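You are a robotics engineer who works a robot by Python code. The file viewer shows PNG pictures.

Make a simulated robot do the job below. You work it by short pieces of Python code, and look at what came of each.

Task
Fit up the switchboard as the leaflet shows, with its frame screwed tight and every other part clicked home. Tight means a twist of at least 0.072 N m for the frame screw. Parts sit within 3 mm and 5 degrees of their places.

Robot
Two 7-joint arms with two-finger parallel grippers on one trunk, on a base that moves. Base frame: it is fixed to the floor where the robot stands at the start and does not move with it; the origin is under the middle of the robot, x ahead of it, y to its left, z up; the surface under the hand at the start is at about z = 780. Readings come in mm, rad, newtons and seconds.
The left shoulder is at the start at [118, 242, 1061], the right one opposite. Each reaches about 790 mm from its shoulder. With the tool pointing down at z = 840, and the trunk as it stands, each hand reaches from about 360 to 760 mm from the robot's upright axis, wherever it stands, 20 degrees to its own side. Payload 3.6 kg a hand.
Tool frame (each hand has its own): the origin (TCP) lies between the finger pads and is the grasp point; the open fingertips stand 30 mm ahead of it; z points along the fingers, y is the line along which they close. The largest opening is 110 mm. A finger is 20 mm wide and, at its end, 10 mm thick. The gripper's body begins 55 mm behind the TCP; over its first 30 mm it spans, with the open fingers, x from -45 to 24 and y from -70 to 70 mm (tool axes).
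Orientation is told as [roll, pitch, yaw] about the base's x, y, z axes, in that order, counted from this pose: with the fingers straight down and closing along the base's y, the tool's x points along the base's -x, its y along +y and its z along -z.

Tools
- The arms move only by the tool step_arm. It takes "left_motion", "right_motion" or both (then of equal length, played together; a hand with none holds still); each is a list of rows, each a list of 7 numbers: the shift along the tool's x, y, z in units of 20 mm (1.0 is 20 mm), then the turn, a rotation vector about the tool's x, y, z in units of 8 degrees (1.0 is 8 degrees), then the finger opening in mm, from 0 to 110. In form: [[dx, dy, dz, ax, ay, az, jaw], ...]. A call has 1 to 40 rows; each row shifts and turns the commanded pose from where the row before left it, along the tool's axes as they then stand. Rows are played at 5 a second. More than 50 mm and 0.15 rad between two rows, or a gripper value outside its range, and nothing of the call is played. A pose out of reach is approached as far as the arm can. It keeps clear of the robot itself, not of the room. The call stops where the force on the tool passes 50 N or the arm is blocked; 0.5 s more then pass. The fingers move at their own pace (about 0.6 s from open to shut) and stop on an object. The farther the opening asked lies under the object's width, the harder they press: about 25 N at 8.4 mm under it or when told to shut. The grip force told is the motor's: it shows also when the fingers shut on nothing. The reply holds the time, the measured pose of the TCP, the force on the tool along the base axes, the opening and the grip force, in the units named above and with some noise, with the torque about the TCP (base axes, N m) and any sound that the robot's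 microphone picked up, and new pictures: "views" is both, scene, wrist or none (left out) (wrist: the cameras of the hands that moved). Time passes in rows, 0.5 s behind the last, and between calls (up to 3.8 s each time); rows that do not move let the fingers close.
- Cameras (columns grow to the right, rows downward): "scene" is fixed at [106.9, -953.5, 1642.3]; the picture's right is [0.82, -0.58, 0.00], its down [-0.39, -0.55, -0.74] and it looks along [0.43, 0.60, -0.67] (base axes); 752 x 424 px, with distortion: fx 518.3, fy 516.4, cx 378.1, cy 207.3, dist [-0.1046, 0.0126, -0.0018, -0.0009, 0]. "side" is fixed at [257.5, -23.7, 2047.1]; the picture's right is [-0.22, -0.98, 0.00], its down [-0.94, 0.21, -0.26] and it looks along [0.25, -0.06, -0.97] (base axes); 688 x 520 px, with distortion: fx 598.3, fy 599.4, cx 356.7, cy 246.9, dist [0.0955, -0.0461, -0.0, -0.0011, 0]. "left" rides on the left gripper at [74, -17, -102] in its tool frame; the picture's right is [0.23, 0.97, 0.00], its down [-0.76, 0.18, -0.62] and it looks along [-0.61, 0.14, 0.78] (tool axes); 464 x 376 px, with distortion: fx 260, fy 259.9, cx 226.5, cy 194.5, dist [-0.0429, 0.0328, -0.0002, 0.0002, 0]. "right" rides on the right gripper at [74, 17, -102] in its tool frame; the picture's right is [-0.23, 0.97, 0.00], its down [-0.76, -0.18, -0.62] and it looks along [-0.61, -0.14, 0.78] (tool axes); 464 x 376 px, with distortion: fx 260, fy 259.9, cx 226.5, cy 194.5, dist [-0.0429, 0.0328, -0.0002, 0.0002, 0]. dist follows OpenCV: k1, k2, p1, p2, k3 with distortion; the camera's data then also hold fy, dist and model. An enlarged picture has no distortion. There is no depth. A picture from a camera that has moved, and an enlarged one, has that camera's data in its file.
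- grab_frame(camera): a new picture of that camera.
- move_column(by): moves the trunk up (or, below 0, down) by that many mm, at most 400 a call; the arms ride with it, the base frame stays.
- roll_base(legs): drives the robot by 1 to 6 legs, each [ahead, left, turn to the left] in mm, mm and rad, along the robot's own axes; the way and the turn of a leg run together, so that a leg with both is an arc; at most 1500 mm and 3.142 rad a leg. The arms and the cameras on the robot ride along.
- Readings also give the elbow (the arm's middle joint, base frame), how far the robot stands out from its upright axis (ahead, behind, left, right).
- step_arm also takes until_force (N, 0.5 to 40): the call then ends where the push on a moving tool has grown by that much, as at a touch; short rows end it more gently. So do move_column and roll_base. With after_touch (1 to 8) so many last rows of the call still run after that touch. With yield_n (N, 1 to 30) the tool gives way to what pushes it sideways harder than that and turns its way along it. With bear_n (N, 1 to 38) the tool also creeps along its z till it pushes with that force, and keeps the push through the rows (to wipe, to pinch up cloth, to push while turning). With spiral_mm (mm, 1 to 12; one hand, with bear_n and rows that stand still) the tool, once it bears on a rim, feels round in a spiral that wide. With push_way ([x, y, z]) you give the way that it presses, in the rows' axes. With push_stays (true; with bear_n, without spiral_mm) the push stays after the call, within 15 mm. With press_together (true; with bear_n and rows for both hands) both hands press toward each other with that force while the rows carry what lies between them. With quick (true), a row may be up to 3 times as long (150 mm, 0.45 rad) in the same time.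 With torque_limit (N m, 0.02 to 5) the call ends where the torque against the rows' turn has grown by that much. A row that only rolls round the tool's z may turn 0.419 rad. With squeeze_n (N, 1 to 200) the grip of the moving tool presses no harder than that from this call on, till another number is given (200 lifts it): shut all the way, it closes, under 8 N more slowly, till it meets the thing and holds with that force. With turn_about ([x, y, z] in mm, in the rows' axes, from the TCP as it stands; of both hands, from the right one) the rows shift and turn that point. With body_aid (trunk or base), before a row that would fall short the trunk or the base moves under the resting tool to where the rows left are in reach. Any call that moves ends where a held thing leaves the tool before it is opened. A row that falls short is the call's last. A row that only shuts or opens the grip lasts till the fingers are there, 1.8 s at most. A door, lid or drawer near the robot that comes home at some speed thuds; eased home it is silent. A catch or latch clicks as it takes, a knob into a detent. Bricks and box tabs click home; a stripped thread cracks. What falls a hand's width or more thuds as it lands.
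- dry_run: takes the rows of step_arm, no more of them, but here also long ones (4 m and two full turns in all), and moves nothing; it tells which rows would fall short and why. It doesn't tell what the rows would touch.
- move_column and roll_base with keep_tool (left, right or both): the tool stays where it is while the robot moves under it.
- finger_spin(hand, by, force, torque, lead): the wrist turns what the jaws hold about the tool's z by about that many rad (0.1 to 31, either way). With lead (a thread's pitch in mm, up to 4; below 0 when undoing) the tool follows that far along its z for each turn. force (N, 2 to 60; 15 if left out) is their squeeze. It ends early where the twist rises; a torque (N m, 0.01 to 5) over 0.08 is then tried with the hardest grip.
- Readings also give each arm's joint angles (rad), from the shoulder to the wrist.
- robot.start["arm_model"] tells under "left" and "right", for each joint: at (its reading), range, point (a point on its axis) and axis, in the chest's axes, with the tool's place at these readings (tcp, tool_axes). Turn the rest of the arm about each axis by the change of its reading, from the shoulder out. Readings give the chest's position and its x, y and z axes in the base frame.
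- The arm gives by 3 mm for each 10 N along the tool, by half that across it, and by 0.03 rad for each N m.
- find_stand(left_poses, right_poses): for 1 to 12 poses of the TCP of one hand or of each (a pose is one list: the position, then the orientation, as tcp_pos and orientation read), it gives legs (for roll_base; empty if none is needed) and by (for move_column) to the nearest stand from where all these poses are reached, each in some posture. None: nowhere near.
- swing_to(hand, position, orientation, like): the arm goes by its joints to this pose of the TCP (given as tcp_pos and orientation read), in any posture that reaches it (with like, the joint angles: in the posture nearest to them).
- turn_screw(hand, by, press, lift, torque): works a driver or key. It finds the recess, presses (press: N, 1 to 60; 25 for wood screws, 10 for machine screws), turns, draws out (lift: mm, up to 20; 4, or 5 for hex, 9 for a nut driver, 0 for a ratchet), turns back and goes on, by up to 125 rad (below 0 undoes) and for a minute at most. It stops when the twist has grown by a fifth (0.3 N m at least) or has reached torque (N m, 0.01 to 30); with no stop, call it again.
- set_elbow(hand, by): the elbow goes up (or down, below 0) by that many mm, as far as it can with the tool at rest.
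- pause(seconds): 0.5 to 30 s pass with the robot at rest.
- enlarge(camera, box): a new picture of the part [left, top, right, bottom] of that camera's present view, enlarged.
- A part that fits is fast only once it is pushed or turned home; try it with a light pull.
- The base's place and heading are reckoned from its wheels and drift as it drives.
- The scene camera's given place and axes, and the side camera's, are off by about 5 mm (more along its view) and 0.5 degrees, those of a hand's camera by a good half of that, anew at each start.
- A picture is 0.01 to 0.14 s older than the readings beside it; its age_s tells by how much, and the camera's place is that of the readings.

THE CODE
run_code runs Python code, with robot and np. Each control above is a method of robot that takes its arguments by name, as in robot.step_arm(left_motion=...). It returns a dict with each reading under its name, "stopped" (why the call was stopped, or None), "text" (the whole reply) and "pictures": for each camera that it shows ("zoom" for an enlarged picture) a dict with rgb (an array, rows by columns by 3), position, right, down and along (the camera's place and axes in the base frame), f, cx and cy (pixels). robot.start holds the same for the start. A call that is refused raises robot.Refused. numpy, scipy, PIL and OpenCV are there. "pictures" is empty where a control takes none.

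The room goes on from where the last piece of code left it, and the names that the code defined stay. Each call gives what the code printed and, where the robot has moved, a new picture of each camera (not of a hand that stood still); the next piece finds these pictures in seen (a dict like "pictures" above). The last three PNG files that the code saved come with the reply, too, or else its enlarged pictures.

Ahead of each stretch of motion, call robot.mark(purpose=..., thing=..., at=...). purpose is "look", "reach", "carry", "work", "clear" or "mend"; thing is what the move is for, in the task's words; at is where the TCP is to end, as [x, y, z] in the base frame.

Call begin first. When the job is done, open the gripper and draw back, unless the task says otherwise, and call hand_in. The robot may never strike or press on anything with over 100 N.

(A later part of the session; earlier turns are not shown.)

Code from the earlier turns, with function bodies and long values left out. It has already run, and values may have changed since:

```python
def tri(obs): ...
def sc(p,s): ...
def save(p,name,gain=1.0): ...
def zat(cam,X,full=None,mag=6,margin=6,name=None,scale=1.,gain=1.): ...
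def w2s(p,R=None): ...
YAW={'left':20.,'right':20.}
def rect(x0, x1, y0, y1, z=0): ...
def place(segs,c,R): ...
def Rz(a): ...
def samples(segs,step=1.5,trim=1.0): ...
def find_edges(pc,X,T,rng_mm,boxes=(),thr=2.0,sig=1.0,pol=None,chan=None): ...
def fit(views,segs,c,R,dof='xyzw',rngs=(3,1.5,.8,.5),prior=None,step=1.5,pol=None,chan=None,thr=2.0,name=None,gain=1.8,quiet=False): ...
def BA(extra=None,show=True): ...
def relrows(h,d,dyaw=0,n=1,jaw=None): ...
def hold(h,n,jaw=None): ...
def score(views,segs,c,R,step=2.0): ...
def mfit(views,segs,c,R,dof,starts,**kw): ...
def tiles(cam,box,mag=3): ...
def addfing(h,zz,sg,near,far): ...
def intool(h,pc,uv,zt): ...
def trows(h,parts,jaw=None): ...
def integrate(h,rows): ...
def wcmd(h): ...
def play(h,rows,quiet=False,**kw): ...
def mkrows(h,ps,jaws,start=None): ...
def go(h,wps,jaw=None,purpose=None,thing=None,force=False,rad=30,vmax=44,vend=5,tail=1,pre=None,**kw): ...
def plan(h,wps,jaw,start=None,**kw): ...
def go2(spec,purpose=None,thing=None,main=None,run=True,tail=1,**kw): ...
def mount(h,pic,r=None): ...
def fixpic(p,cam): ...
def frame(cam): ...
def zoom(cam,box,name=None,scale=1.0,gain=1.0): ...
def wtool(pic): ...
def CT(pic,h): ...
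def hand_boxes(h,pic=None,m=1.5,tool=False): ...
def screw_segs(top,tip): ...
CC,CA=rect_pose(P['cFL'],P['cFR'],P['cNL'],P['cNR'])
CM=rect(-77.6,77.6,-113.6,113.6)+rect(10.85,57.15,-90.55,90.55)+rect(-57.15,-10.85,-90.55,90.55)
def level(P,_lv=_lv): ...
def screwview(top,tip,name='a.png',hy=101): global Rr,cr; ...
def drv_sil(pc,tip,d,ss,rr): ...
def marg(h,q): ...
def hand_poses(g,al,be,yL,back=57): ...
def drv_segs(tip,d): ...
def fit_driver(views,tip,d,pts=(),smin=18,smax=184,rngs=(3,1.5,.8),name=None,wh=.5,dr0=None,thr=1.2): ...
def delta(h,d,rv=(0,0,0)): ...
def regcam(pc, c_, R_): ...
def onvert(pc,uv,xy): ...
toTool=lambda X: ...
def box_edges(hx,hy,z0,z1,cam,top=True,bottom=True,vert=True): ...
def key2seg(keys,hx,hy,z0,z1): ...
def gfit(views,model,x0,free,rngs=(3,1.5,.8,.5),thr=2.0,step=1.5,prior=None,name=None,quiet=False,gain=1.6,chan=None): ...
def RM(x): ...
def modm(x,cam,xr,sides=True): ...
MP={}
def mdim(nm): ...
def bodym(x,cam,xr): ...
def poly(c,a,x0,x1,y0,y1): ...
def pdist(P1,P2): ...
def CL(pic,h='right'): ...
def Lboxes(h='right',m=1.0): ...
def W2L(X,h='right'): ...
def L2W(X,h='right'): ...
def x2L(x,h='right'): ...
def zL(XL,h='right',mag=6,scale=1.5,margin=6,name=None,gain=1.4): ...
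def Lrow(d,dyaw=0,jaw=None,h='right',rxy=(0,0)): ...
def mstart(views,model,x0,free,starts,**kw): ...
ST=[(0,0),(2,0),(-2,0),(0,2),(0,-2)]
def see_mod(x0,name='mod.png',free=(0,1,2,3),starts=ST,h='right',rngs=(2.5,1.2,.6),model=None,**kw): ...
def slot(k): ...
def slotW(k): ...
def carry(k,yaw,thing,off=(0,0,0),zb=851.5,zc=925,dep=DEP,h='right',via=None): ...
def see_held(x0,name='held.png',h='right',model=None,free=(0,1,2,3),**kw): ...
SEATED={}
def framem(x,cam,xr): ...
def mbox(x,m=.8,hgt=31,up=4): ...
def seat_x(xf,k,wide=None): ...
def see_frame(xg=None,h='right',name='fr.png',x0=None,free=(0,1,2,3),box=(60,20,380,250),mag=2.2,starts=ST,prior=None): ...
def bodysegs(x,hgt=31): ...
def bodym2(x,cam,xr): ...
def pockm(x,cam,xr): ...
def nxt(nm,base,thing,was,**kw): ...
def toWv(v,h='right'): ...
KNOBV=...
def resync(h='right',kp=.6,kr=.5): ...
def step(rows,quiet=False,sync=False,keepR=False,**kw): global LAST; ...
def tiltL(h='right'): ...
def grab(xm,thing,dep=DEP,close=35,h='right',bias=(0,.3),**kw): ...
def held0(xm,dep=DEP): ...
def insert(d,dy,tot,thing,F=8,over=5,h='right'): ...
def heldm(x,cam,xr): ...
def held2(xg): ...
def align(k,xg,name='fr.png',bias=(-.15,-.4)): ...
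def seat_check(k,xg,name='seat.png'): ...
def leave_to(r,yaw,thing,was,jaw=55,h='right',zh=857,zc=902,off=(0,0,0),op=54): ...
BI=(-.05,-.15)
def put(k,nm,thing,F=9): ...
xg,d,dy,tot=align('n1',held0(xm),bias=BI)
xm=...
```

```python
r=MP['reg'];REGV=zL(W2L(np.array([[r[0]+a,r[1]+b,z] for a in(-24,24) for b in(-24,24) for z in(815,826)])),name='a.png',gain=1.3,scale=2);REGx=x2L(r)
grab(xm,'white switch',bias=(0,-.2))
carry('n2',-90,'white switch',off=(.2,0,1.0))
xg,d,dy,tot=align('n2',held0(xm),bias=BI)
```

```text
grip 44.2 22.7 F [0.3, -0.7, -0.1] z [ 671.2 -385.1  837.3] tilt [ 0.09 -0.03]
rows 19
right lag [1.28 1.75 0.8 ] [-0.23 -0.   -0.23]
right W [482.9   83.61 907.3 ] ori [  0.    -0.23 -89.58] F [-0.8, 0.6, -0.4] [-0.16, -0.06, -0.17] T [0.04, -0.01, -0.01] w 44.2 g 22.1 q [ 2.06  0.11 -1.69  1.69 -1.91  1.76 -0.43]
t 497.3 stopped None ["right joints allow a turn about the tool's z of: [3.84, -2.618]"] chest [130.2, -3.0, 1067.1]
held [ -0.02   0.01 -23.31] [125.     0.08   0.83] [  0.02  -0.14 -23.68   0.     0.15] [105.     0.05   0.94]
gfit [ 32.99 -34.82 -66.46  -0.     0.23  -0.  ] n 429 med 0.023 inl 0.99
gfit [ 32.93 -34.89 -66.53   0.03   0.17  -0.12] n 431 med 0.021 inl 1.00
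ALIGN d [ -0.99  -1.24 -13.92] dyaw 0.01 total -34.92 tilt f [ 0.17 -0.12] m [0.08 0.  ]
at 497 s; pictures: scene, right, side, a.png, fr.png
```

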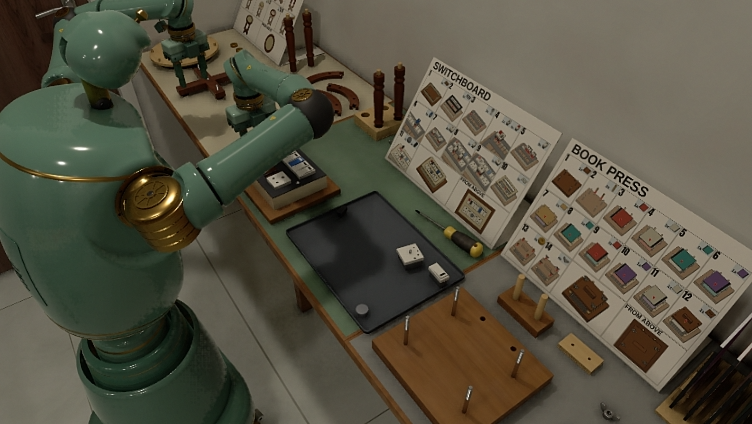

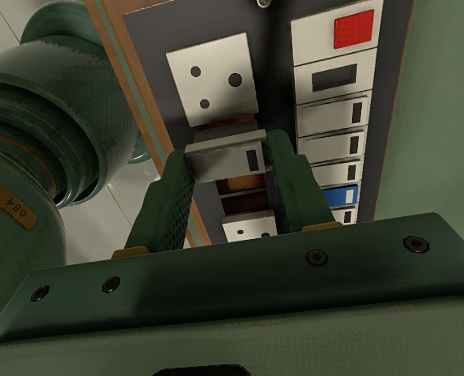

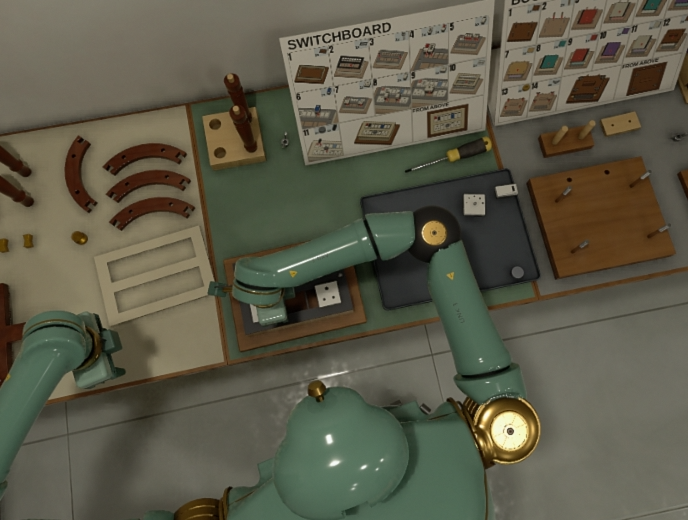

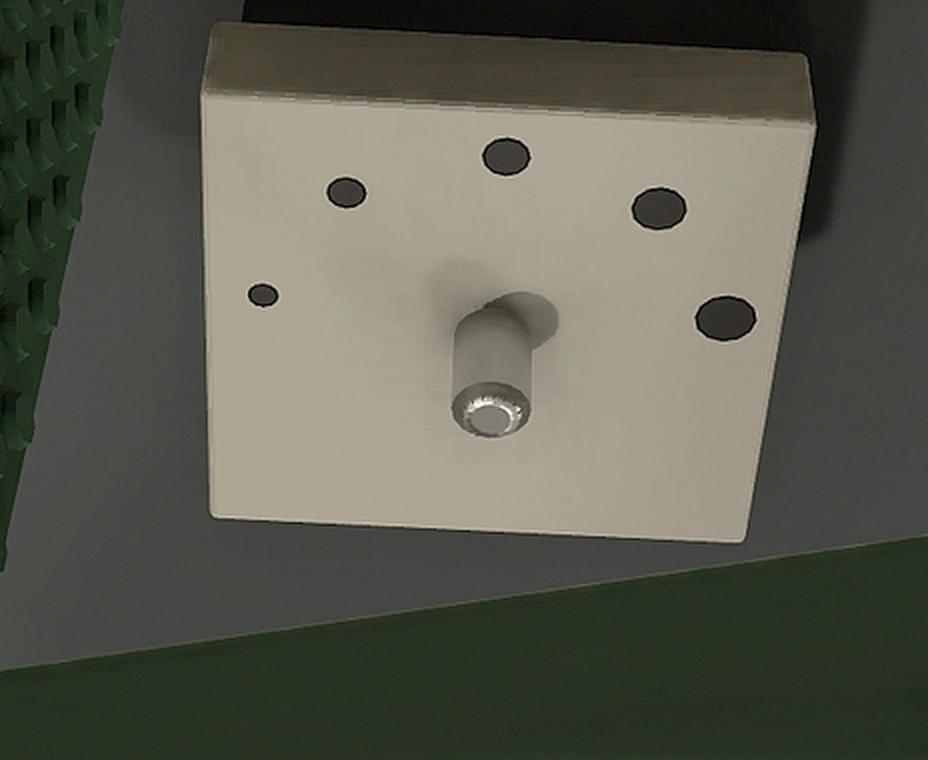

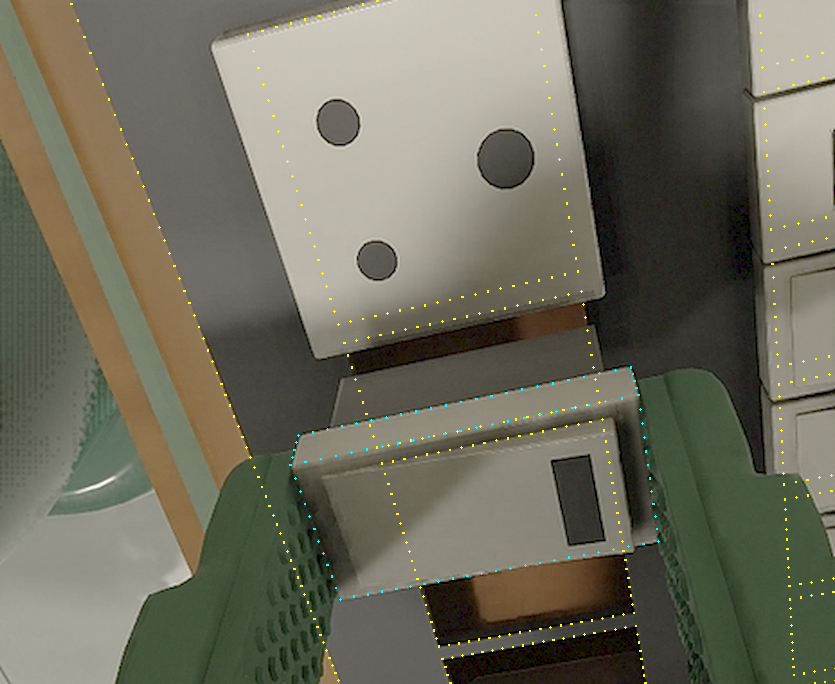

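```python
if put('n2','m5','white switch'): xm=nxt('m6',-90,'white switch','white switch',zh=858)
```

```text
down 34.3 of 34.9 F [-0.7, -2.2, 0.1] ['heard: snap'] stopped in row 13 (r / 13
gfit [ 33.99 -33.47 -31.47  -0.18   0.23  -0.12] n 290 med 0.038 inl 0.95
SEAT n2 [-0.18 -0.42 -0.1 ] dyaw 0.18
OK
rows 17
right lag [-1.18  0.42  2.2 ] [-0.07 -0.17 -0.25]
right W [ 627.32 -446.81  860.2 ] ori [  0.06   0.17 175.01] F [-1.0, -0.7, -0.3]  T [0.05, 0.01, 0.02] w 54.7 g 0.1 q [ 2.01  1.26 -1.82  1.45 -2.07  1.78 -0.15]
t 505.4 stopped None ["right joints allow a turn about the tool's z of: [3.142, -2.793]"] chest [130.2, -3.2, 1067.1]
pred [  0.28   1.08 -44.9    0.25  -0.17   0.06  22.5   11.     8.  ]
gfit [  0.58   1.49 -45.27  -0.    -0.17   0.06  22.5   11.     8.  ] n 126 med 0.027 inl 0.96
at 505 s; pictures: scene, right, side, seat.png, mod.png
```

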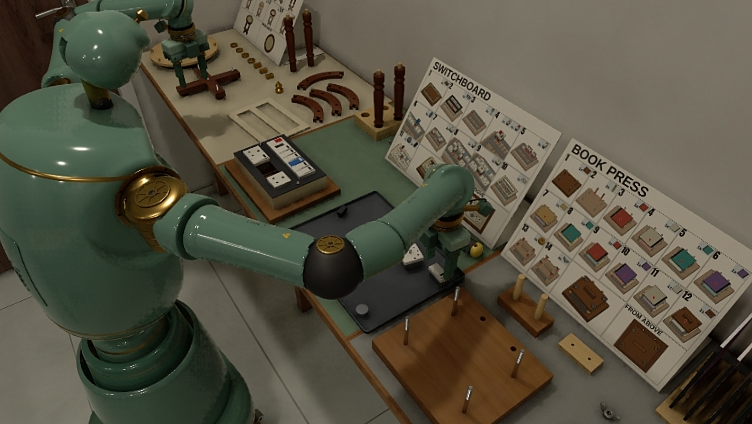

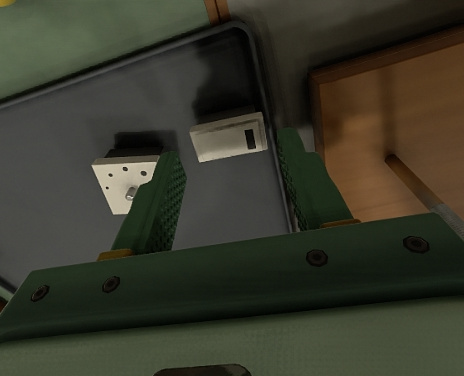

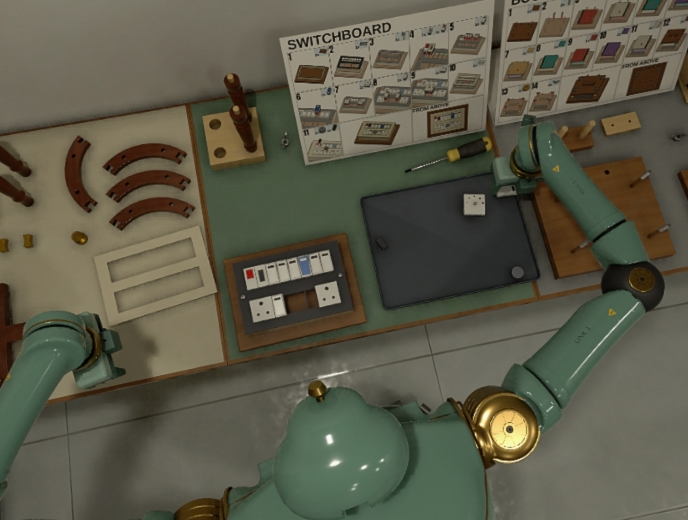

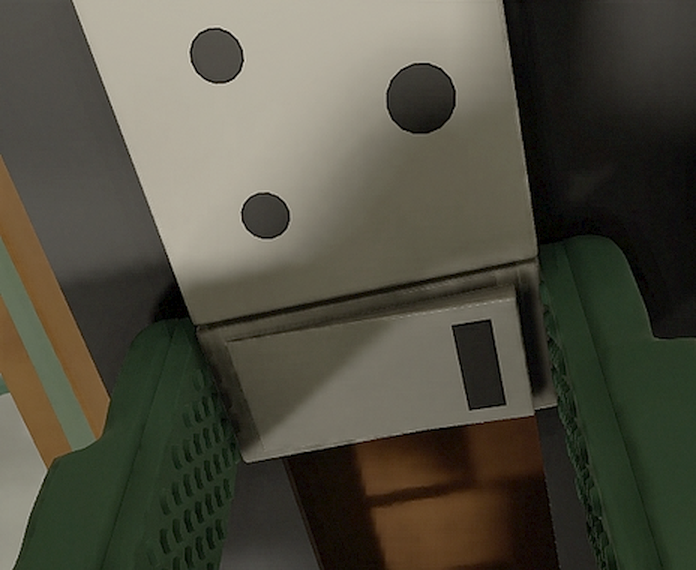

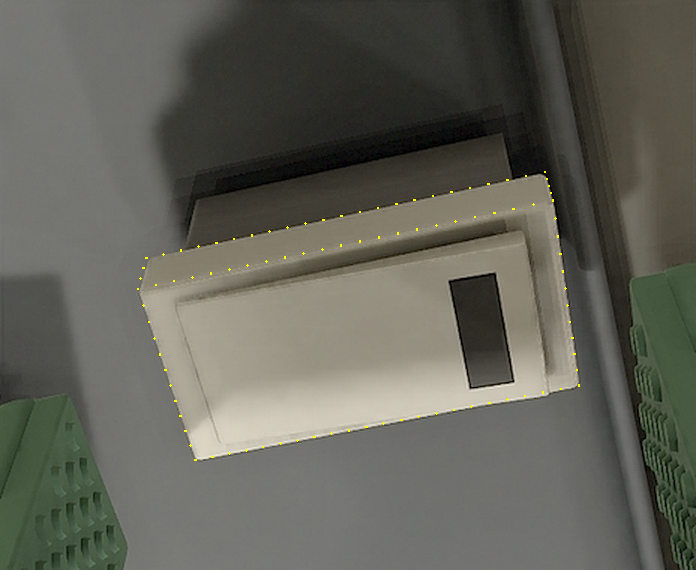

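```python
grab(xm,'white switch',bias=(0,-.2))
carry('n4',-90,'white switch',off=(0,0,0))
xg,d,dy,tot=align('n4',held0(xm),bias=BI)
```

```text
grip 44.1 22.8 F [-0.8, 0.1, -0.2] z [ 629.9 -448.9  836.1] tilt [-0.09  0.03]
rows 19
right lag [ 0.92 -0.46  0.1 ] [-0.06 -0.12  0.11]
right W [483.1   13.91 905.6 ] ori [  0.11  -0.06 -89.24] F [0.6, -0.6, -0.6] [-0.04, 0.29, -0.01] T [-0.04, -0.01, 0.01] w 44.1 g 23.1 q [ 2.09  0.34 -1.7   1.92 -1.92  1.75 -0.43]
t 510.9 stopped None ["right joints allow a turn about the tool's z of: [4.014, -2.618]"] chest [132.1, -3.6, 1063.7]
held [ -0.01   0.15 -23.44] [110.     0.11   0.83] [ -0.02   0.1  -23.55   0.     0.15] [97.    0.07  0.91]
gfit [ 34.46  34.46 -65.06  -0.38   0.06   0.11] n 560 med 0.029 inl 0.91
gfit [ 34.41  34.48 -65.03  -0.34   0.02  -0.03] n 593 med 0.024 inl 0.87
ALIGN d [  0.28   0.62 -12.55] dyaw -0.36 total -33.55 tilt f [ 0.02 -0.03] m [0.07 0.  ]
at 511 s; pictures: scene, right, side, fr.png
```

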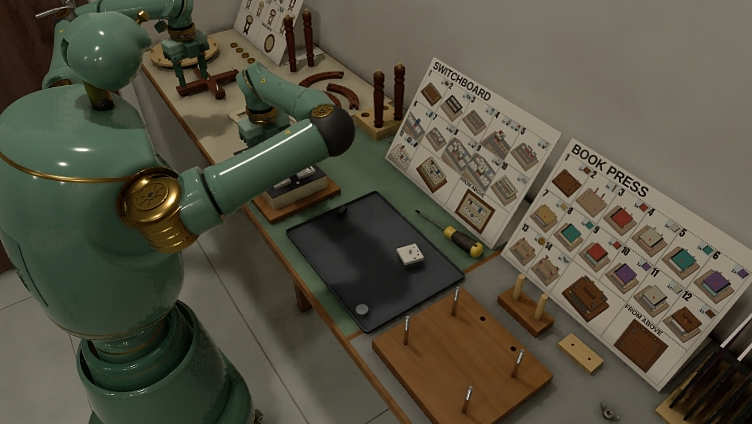

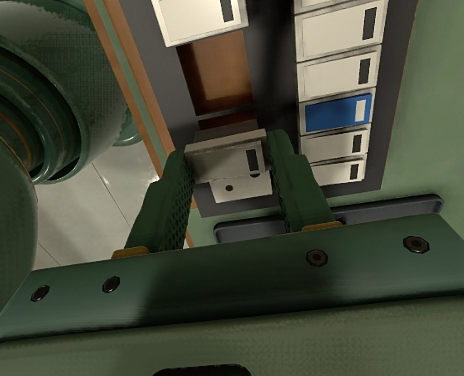

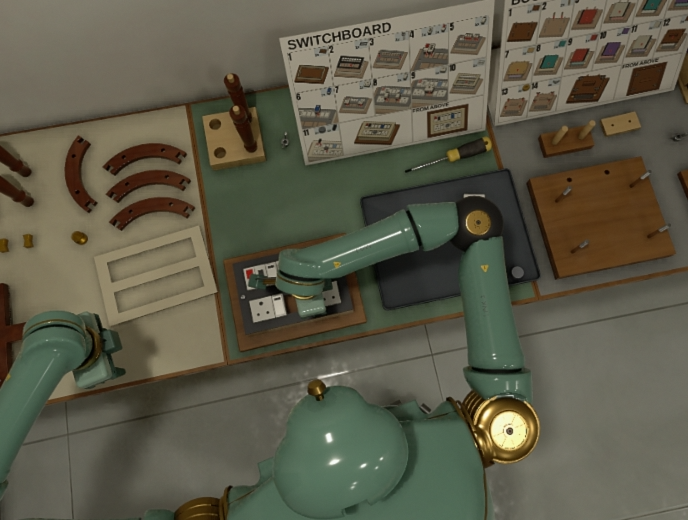

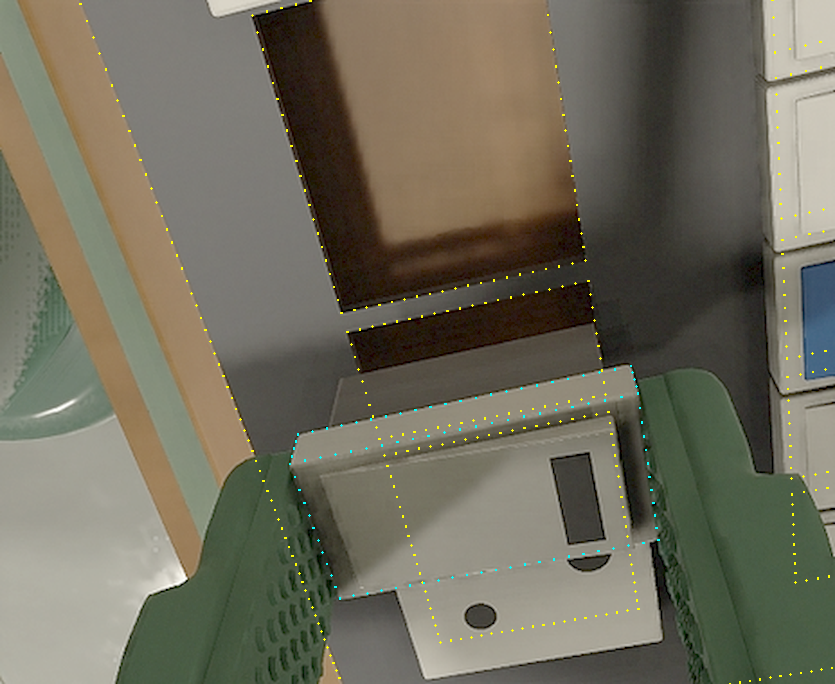

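```python
if put('n4','m6','white switch'): xm=nxt('reg',-90,'regulator','white switch',zh=859)
```

```text
down 33.6 of 33.5 F [0.8, -3.1, -0.8] ['heard: snap'] stopped in row 13 (r / 13
gfit [ 33.84  35.67 -31.5    0.19   0.12   0.11] n 353 med 0.033 inl 0.76
SEAT n4 [-0.08 -1.68  0.01] dyaw -0.19
OK
rows 14
right lag [-0.63 -1.33 -0.1 ] [-0.1   0.08  0.2 ]
right W [ 611.83 -371.78  858.9 ] ori [  -0.06   -0.11 -104.13] F [-0.4, 0.2, -1.6]  T [0.01, 0.02, -0.01] w 55.4 g 0.0 q [ 2.13  1.22 -1.96  1.68 -2.02  1.73 -1.28]
t 518.6 stopped None ["right joints allow a turn about the tool's z of: [4.363, -1.745]"] chest [132.1, -3.7, 1063.7]
pred [  0.33   1.53 -43.6   -0.2    0.11  -0.06  22.5   22.25   8.  ]
gfit [  1.43   1.11 -44.01  -0.09   0.11  -0.06  22.5   22.25   8.  ] n 155 med 0.012 inl 0.96
at 519 s; pictures: scene, right, side, seat.png, mod.png
```

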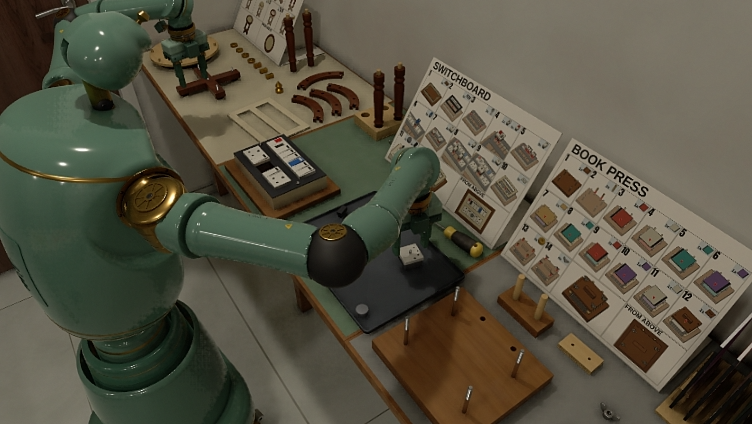

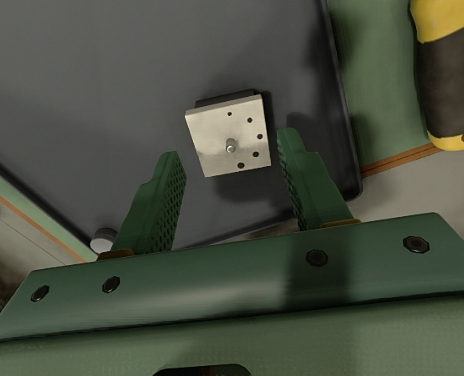

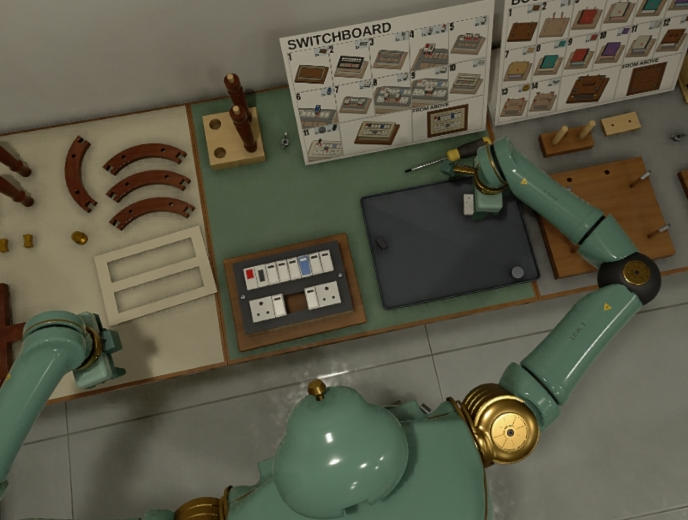

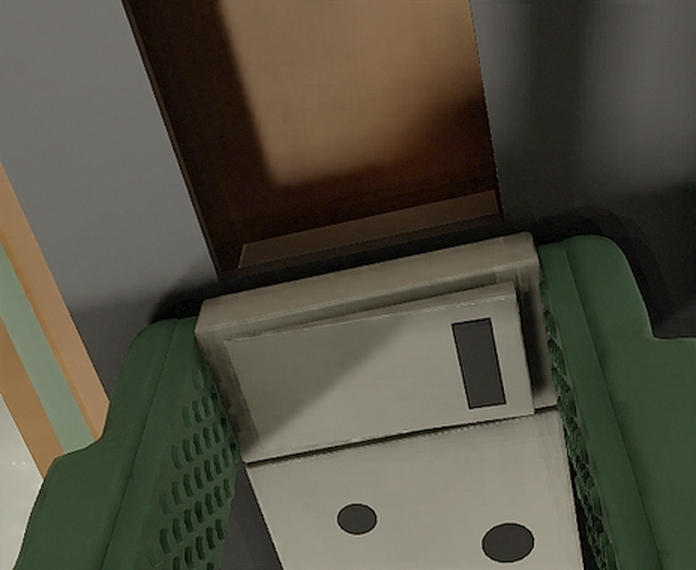

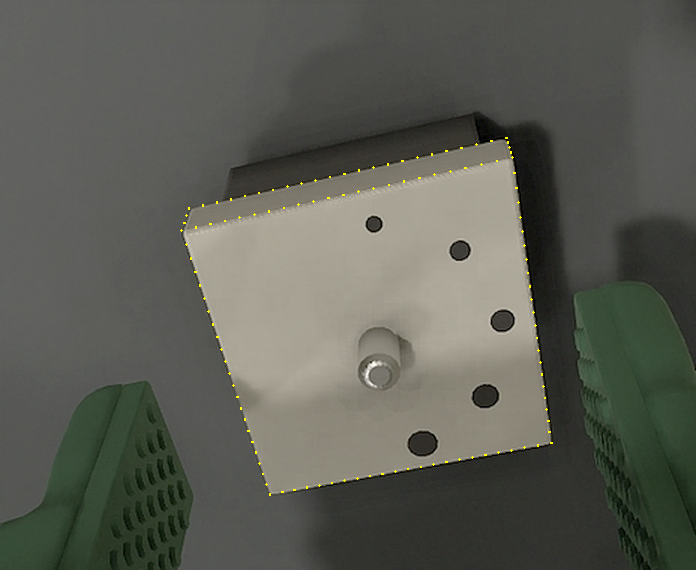

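```python
xr0=mstart([(REGV,[])],modm,REGx,[0,1,2,3],ST,rngs=(2.5,1.2,.6))
ca=regcam(REGV,xr0[:3],RM(xr0));cb=regcam(see_mod.v,xm[:3],RM(xm))
print('pin top',tri([(ca,(490,420)),(cb,(378.5,376))]))
grab(xm,'regulator',bias=(0,-.2))
carry('n3',-90,'regulator',off=(0,0,0))
def seatedm(x,cam,xr):
    sg=[]
    for k in SEATED:
        y=seat_x(x,k);sg+=place(rect(-y[6],y[6],-y[7],y[7],0),y[:3],RM(y))
    return sg
xg,d,dy,tot=align('n3',held0(xm),bias=BI)
V2=[(t,Lboxes()+list(mbox(xg))) for t,_ in see_frame.V]
xs=gfit(V2,seatedm,align.xf,[0,1,2,3],rngs=(1.2,.6,.4),name='s%d.png' if False else None)
print('by modules',(xs[:3]+RM(xs)@slot('n3')-xg[:3]-RM(xg)@[0,0,-29]).round(2))
```

```text
gfit [-15.68 -56.17 -41.71  73.78  -0.01  -0.18  22.5   22.25   8.  ] n 157 med 0.051 inl 0.92
pin top (array([-0.05,  0.06,  9.55]), [np.float64(0.04556295663025378), np.float64(0.04556295663024942)])
grip 44.1 22.2 F [1.0, -0.2, -0.5] z [ 613.2 -369.9  836.7] tilt [ 0.06 -0.03]
rows 17
right lag [0.15 2.39 0.3 ] [ 0.18 -0.34 -0.17]
right W [481.95  50.51 905.8 ] ori [  0.34   0.17 -89.52] F [0.6, -0.1, 0.4] [0.19, 0.14, -0.51] T [0.02, -0.01, 0.01] w 44.1 g 21.7 q [ 2.08  0.22 -1.69  1.82 -1.91  1.74 -0.4 ]
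t 523.8 stopped None ["right joints allow a turn about the tool's z of: [3.84, -2.618]"] chest [132.3, -3.4, 1062.1]
held [  0.06  -0.95 -22.91] [142.     0.05   0.94] [  0.02  -1.25 -23.68   0.     0.23] [96.    0.03  1.  ]
gfit [ 34.35  -2.48 -64.18   0.06  -0.17   0.34] n 153 med 0.017 inl 1.00
gfit [ 34.55  -2.43 -63.03  -0.21   0.63  -0.1 ] n 156 med 0.016 inl 1.00
ALIGN d [  0.46  -1.52 -11.24] dyaw -0.08 total -32.24 tilt f [ 0.63 -0.1 ] m [0.12 0.  ]
gfit [ 34.24  -1.86 -63.61   0.1    0.23   0.12] n 663 med 0.093 inl 0.81
by modules [  0.3   -0.87 -11.24]
at 524 s; pictures: scene, right, side, fr.png
```

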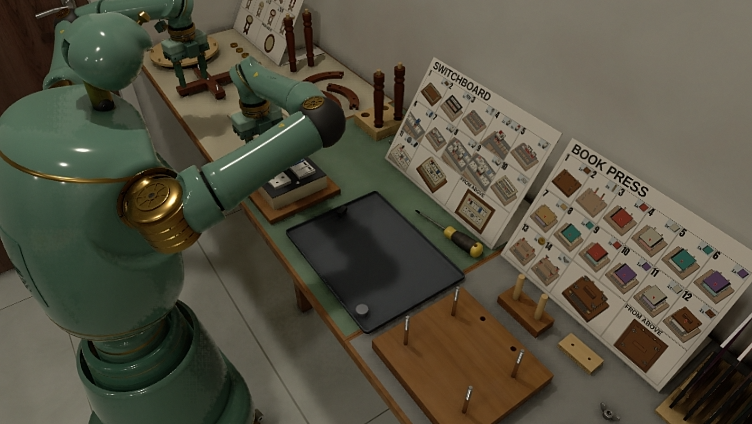

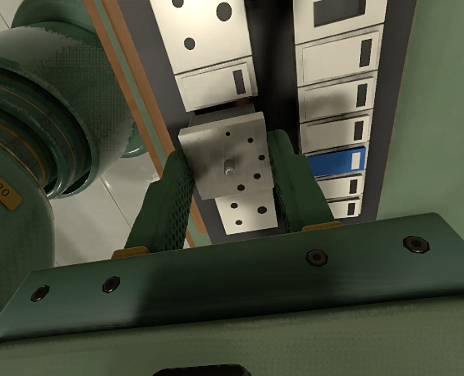

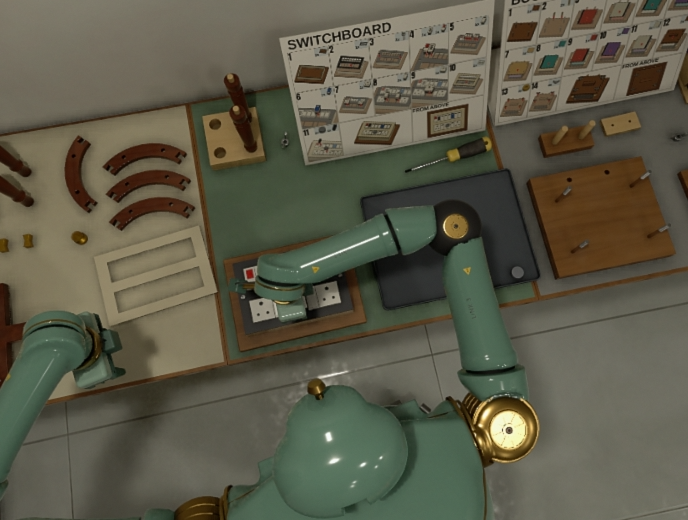

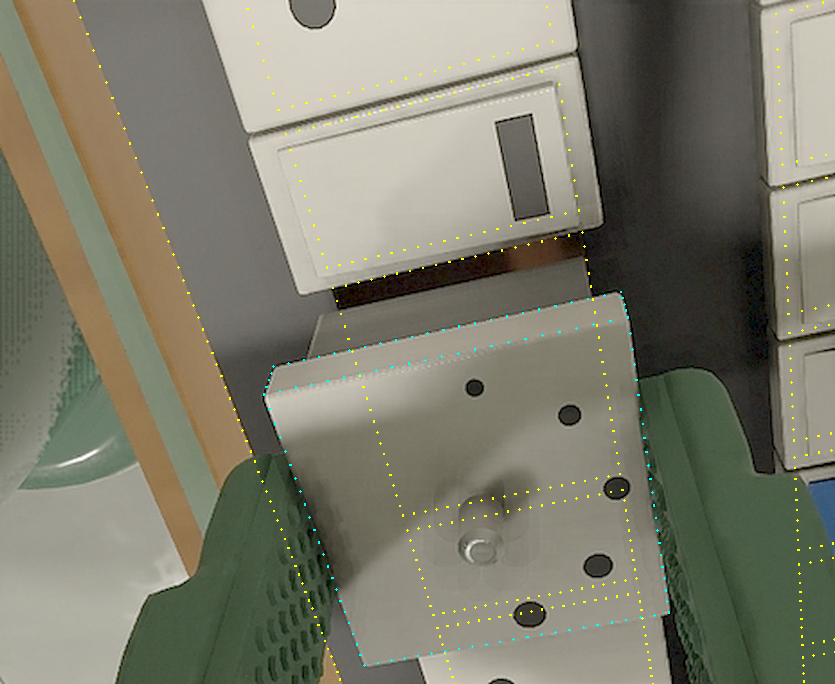

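```python
v=zL(np.array([[-35,95,-56],[35,95,-56],[-35,10,-56],[35,10,-56]]),scale=1.8)
for k in('n2','n1'):
    y0=seat_x(xs,k);y=gfit([(v,Lboxes()+list(mbox(xg)))],lambda x,c,xr:modm(x,c,xr,False),y0,[0,1,2],rngs=(.8,.5,.4),name='a.png' if k=='n2' else None,prior=[2,2,.3]);print(k,(y-y0)[:3].round(2))
```

```text
gfit [  0.07  31.48 -56.12   0.1    0.23   0.12  22.5   11.     8.  ] n 64 med 0.060 inl 0.95
n2 [-0.23 -0.33 -0.72]
gfit [  0.02  65.34 -56.31   0.1    0.23   0.12  22.5   22.25   8.  ] n 69 med 0.030 inl 0.97
n1 [-0.22 -0.21 -1.04]
at 524 s; pictures: a.png
```

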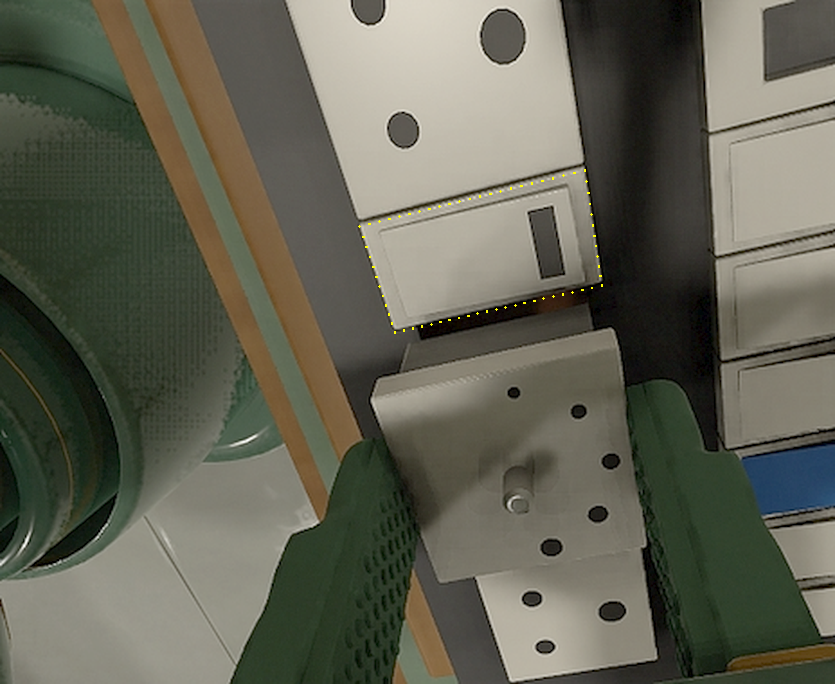

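```python
d=np.array([.15,-1.25,-11.7]);tot=-32.7
insert(d,0,tot,'regulator',F=9);d2=seat_check('n3',xg)
```

```text
down 33.2 of 32.7 F [0.1, 2.4, 1.8] ['heard: snap'] stopped in row 13 (r / 13
gfit [ 38.77   8.06 -20.61   0.03  -0.17   0.23] n 91 med 0.021 inl 0.96
SEAT n3 [ -4.82  -9.13 -10.87] dyaw -0.03
at 527 s; pictures: scene, right, side, seat.png
```

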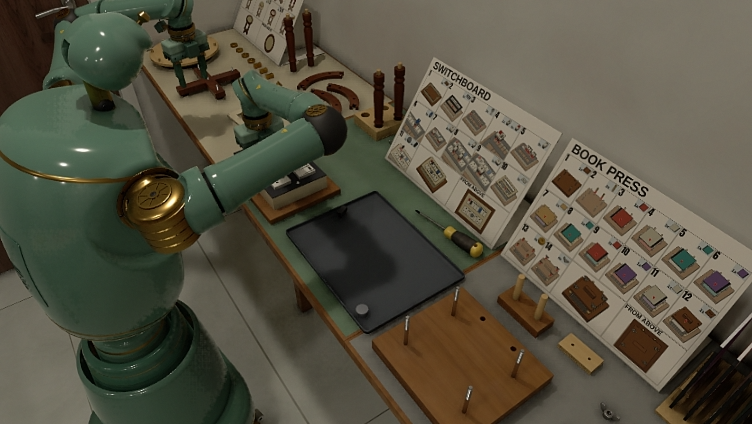

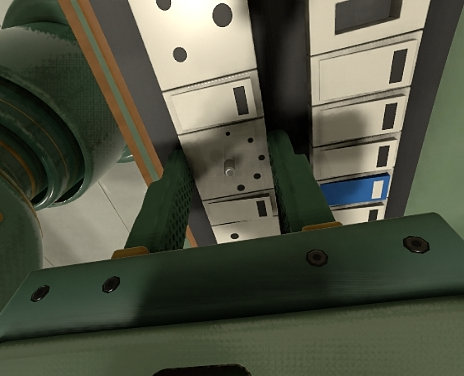

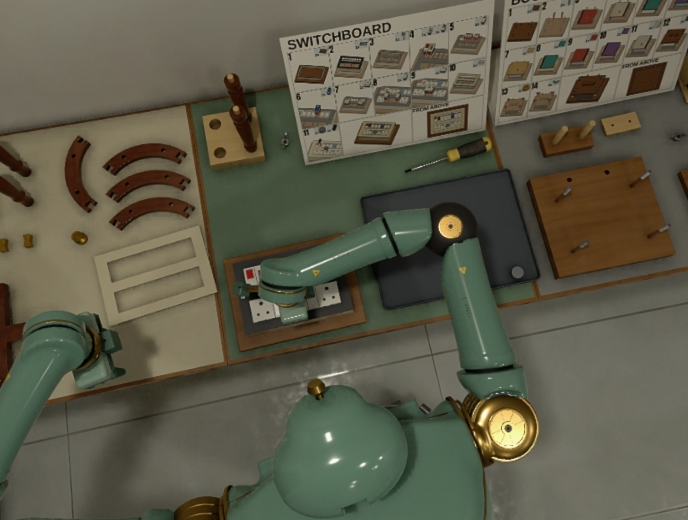

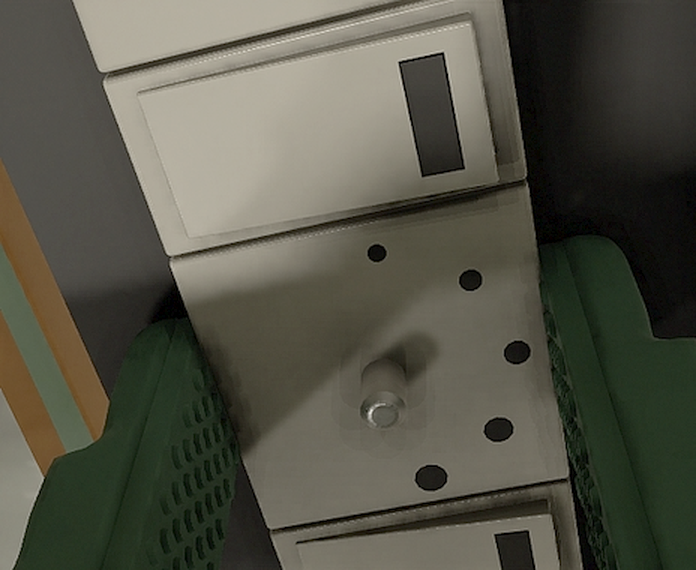

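```python
SEATED['n3']='reg'
print(CC,CA,len(CM))
for a,b in CM: print(a,b)
Xc=np.array([[617+a,329+b,z] for a in(-90,90) for b in(-125,125) for z in(781,790)],float)
zs_=zat('side',Xc,name='a.png',scale=1.5,gain=1.1);zc_=zat('scene',Xc,name='b.png',scale=1.5,gain=1.1)
pl=frame('left');save(sc(pl,2),'c.png',1.2)
```

```text
[617.37 328.55 787.34] 5.4756461742746945 12
[ -77.6 -113.6    0. ] [  77.6 -113.6    0. ]
[  77.6 -113.6    0. ] [ 77.6 113.6   0. ]
[ 77.6 113.6   0. ] [-77.6 113.6   0. ]
[-77.6 113.6   0. ] [ -77.6 -113.6    0. ]
[ 10.85 -90.55   0.  ] [ 57.15 -90.55   0.  ]
[ 57.15 -90.55   0.  ] [57.15 90.55  0.  ]
[57.15 90.55  0.  ] [10.85 90.55  0.  ]
[10.85 90.55  0.  ] [ 10.85 -90.55   0.  ]
[-57.15 -90.55   0.  ] [-10.85 -90.55   0.  ]
[-10.85 -90.55   0.  ] [-10.85  90.55   0.  ]
[-10.85  90.55   0.  ] [-57.15  90.55   0.  ]
[-57.15  90.55   0.  ] [-57.15 -90.55   0.  ]
at 527 s; pictures: a.png, b.png, c.png
```

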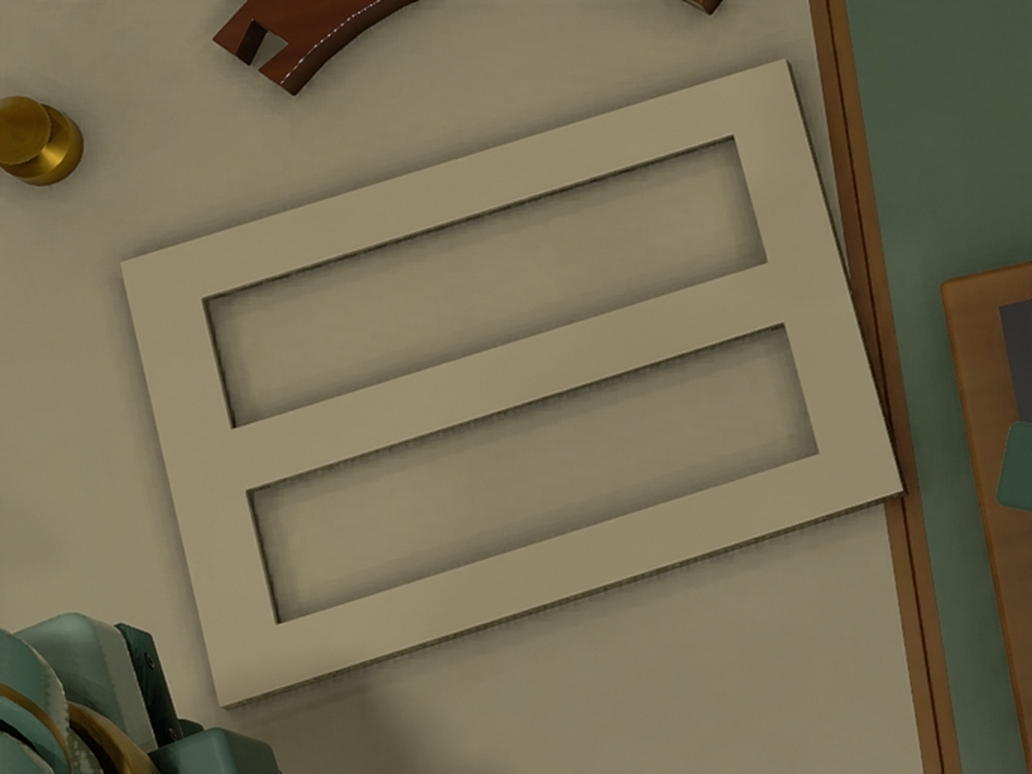

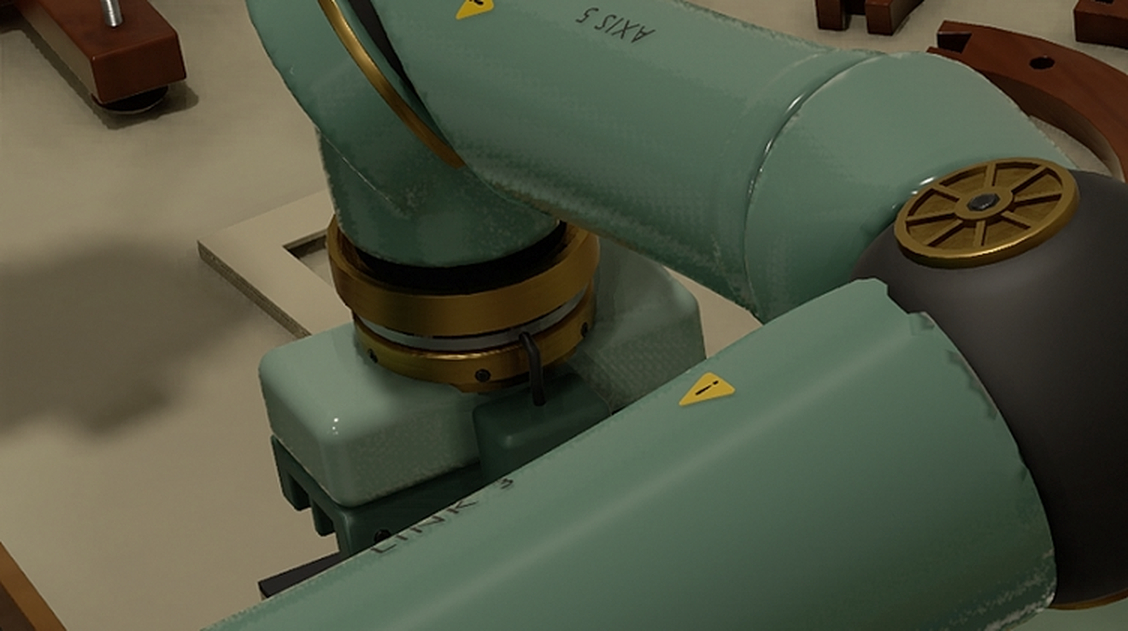

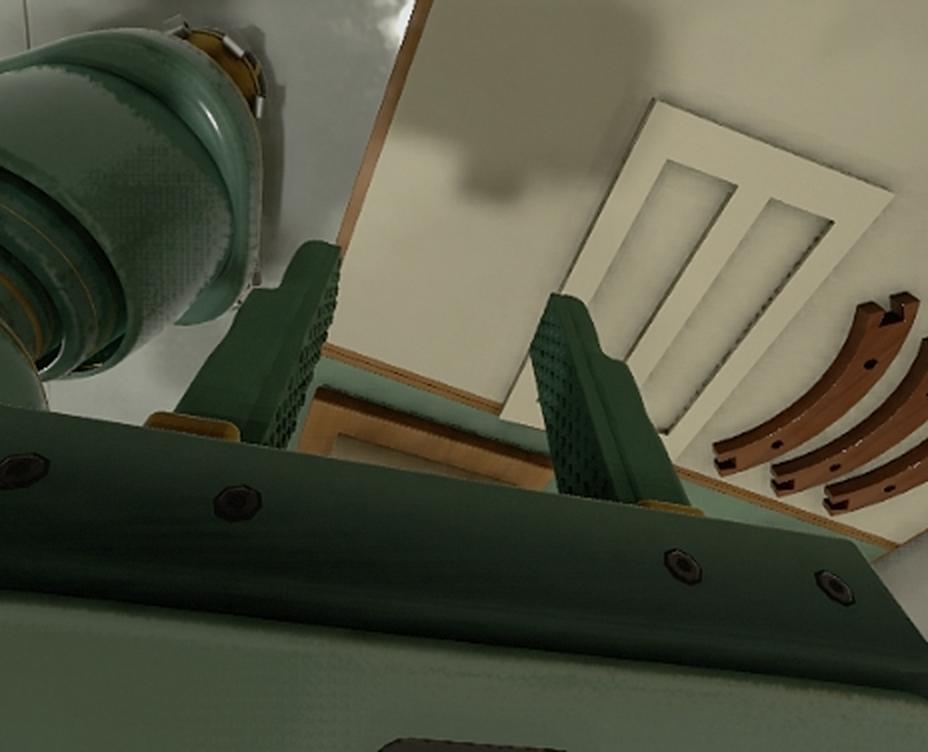

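```python
def knobm(x,cam,xr):
    # x: cx cy ztop r  r2 depth ; silhouette pieces of a cylinder
    c=np.array(x[:3]);v=cam-np.array(xr[:3]);a0=np.arctan2(v[1],v[0]);sg=[]
    P=lambda a,r,z:c+np.array([r*np.cos(a),r*np.sin(a),z])
    t=a0+np.radians(np.arange(105,256,10));sg+=[(P(a,x[3],-.4),P(b,x[3],-.4)) for a,b in zip(t[:-1],t[1:])]
    t=a0+np.radians(np.arange(-70,71,10));sg+=[(P(a,x[4],-x[5]),P(b,x[4],-x[5])) for a,b in zip(t[:-1],t[1:])]
    da=np.arccos(min(.99,xr[3]/np.linalg.norm(v[:2])))
    for s in(1,-1): sg.append((P(a0+s*da,x[3],-1),P(a0+s*da,x[3],-xr[5]+1)))
    return sg
X,e=tri([(KNOBV[0],(318,352)),(KNOBV[2],(389,203))]);print(X,e)
xk=gfit([(KNOBV[0],[])],knobm,[*X,12.5,12.5,14],[0,1,3,5],rngs=(2,1,.5),step=1,name='a.png',gain=1.8)
xk2=gfit([(KNOBV[1],[]),(KNOBV[2],[])],knobm,[*X,xk[3],xk[3],xk[5]],[0,1,2,3,5],rngs=(2,1,.5),step=1,name='k%d.png',gain=1.8)
```

```text
[ 450.59 -423.23  798.15] [np.float64(0.5227060710582973), np.float64(0.5227060710582949)]
gfit [ 451.01 -424.08  798.15   12.95   12.5    14.91] n 82 med 0.041 inl 0.94
gfit [ 450.08 -422.96  798.72   12.64   12.95   13.59] n 134 med 0.107 inl 0.72
at 527 s; pictures: a.png, k0.png, k1.png
```

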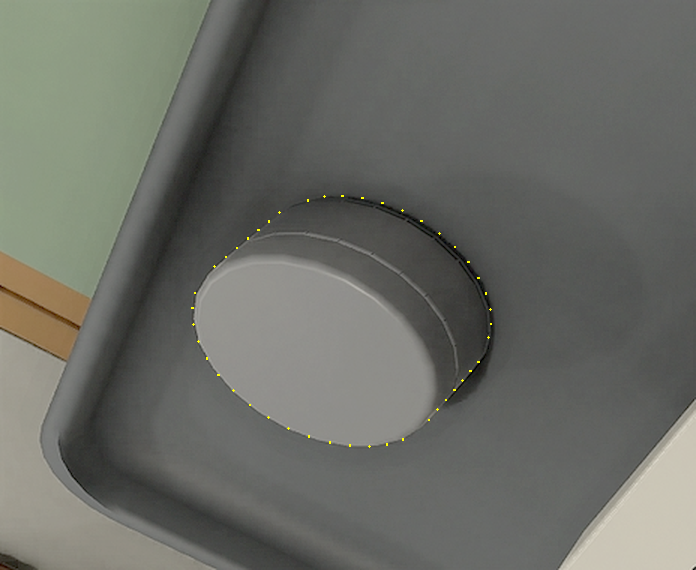

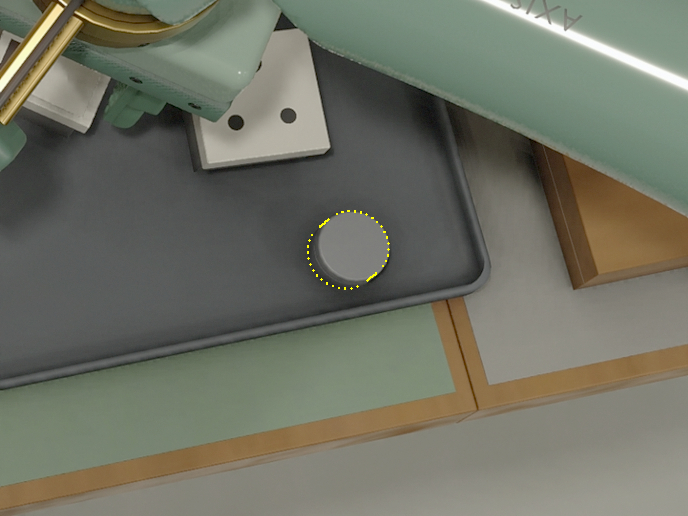

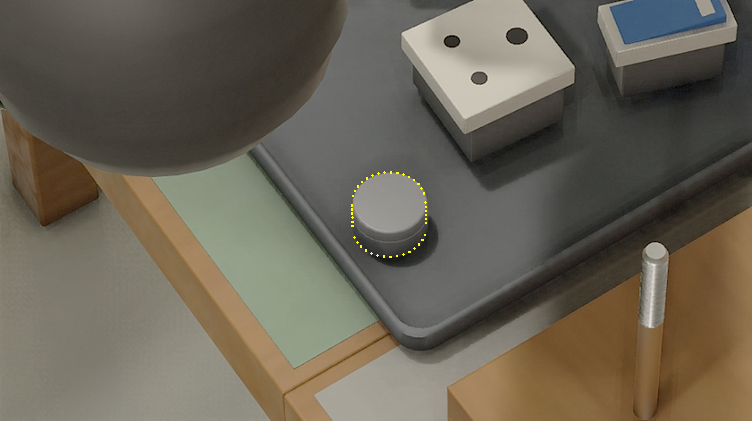

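```python
KN=np.array([450.1,-423.0,798.5])
h='right';p0=wcmd(h)[0];robot.mark(purpose='clear',thing='regulator',at=[float(v) for v in w2s(p0+[0,0,22])])
play(h,hold(h,1,54)+Lrow((0,0,6),jaw=54)+Lrow((0,0,16),jaw=54),quiet=True);resync(h,.7,.35);resync('left',.7,.5)
p0=wcmd(h)[0];y0=YAW[h]
go2({'left':([((CC[0]-25,CC[1]+5,875),CA-90),((CC[0],CC[1],832),CA-90)],33,dict(rad=25,vmax=30)),
     'right':([((p0[0]-2,p0[1]-30,908),y0-5),((KN[0]+2,KN[1]+45,893),-176),((KN[0],KN[1],842),-180)],38,dict(rad=25))},'reach','cover plate')
```

```text
rows 17 True
left lag [-0.21 -0.84 -0.5 ] [-0.11 -0.07  0.1 ]
right lag [-1.35 -2.74 -1.1 ] [0.23 0.   0.12]
left W [617.17 327.71 831.5 ] ori [  0.06  -0.11 -84.42] F [0.4, 0.3, -0.1]  T [0.02, 0.0, -0.02] w 33.0 g 0.2 q [ 1.92  0.67 -1.77  1.35  2.17 -1.71 -0.43]
right W [ 448.75 -425.74  840.9 ] ori [  -0.23    0.   -179.88] F [0.3, 0.0, -0.1]  T [0.02, 0.03, -0.01] w 38.3 g 0.0 q [ 2.07  1.81 -1.82  2.22 -2.24  1.89 -0.05]
t 532.3 stopped None ["left joints allow a turn about the tool's z of: [2.793, -3.84]", "right joints allow a turn about the tool's z of: [3.316, -2.967]"] chest [134.7, -2.6, 1058.0]
at 532 s; pictures: scene, right, left, side
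```

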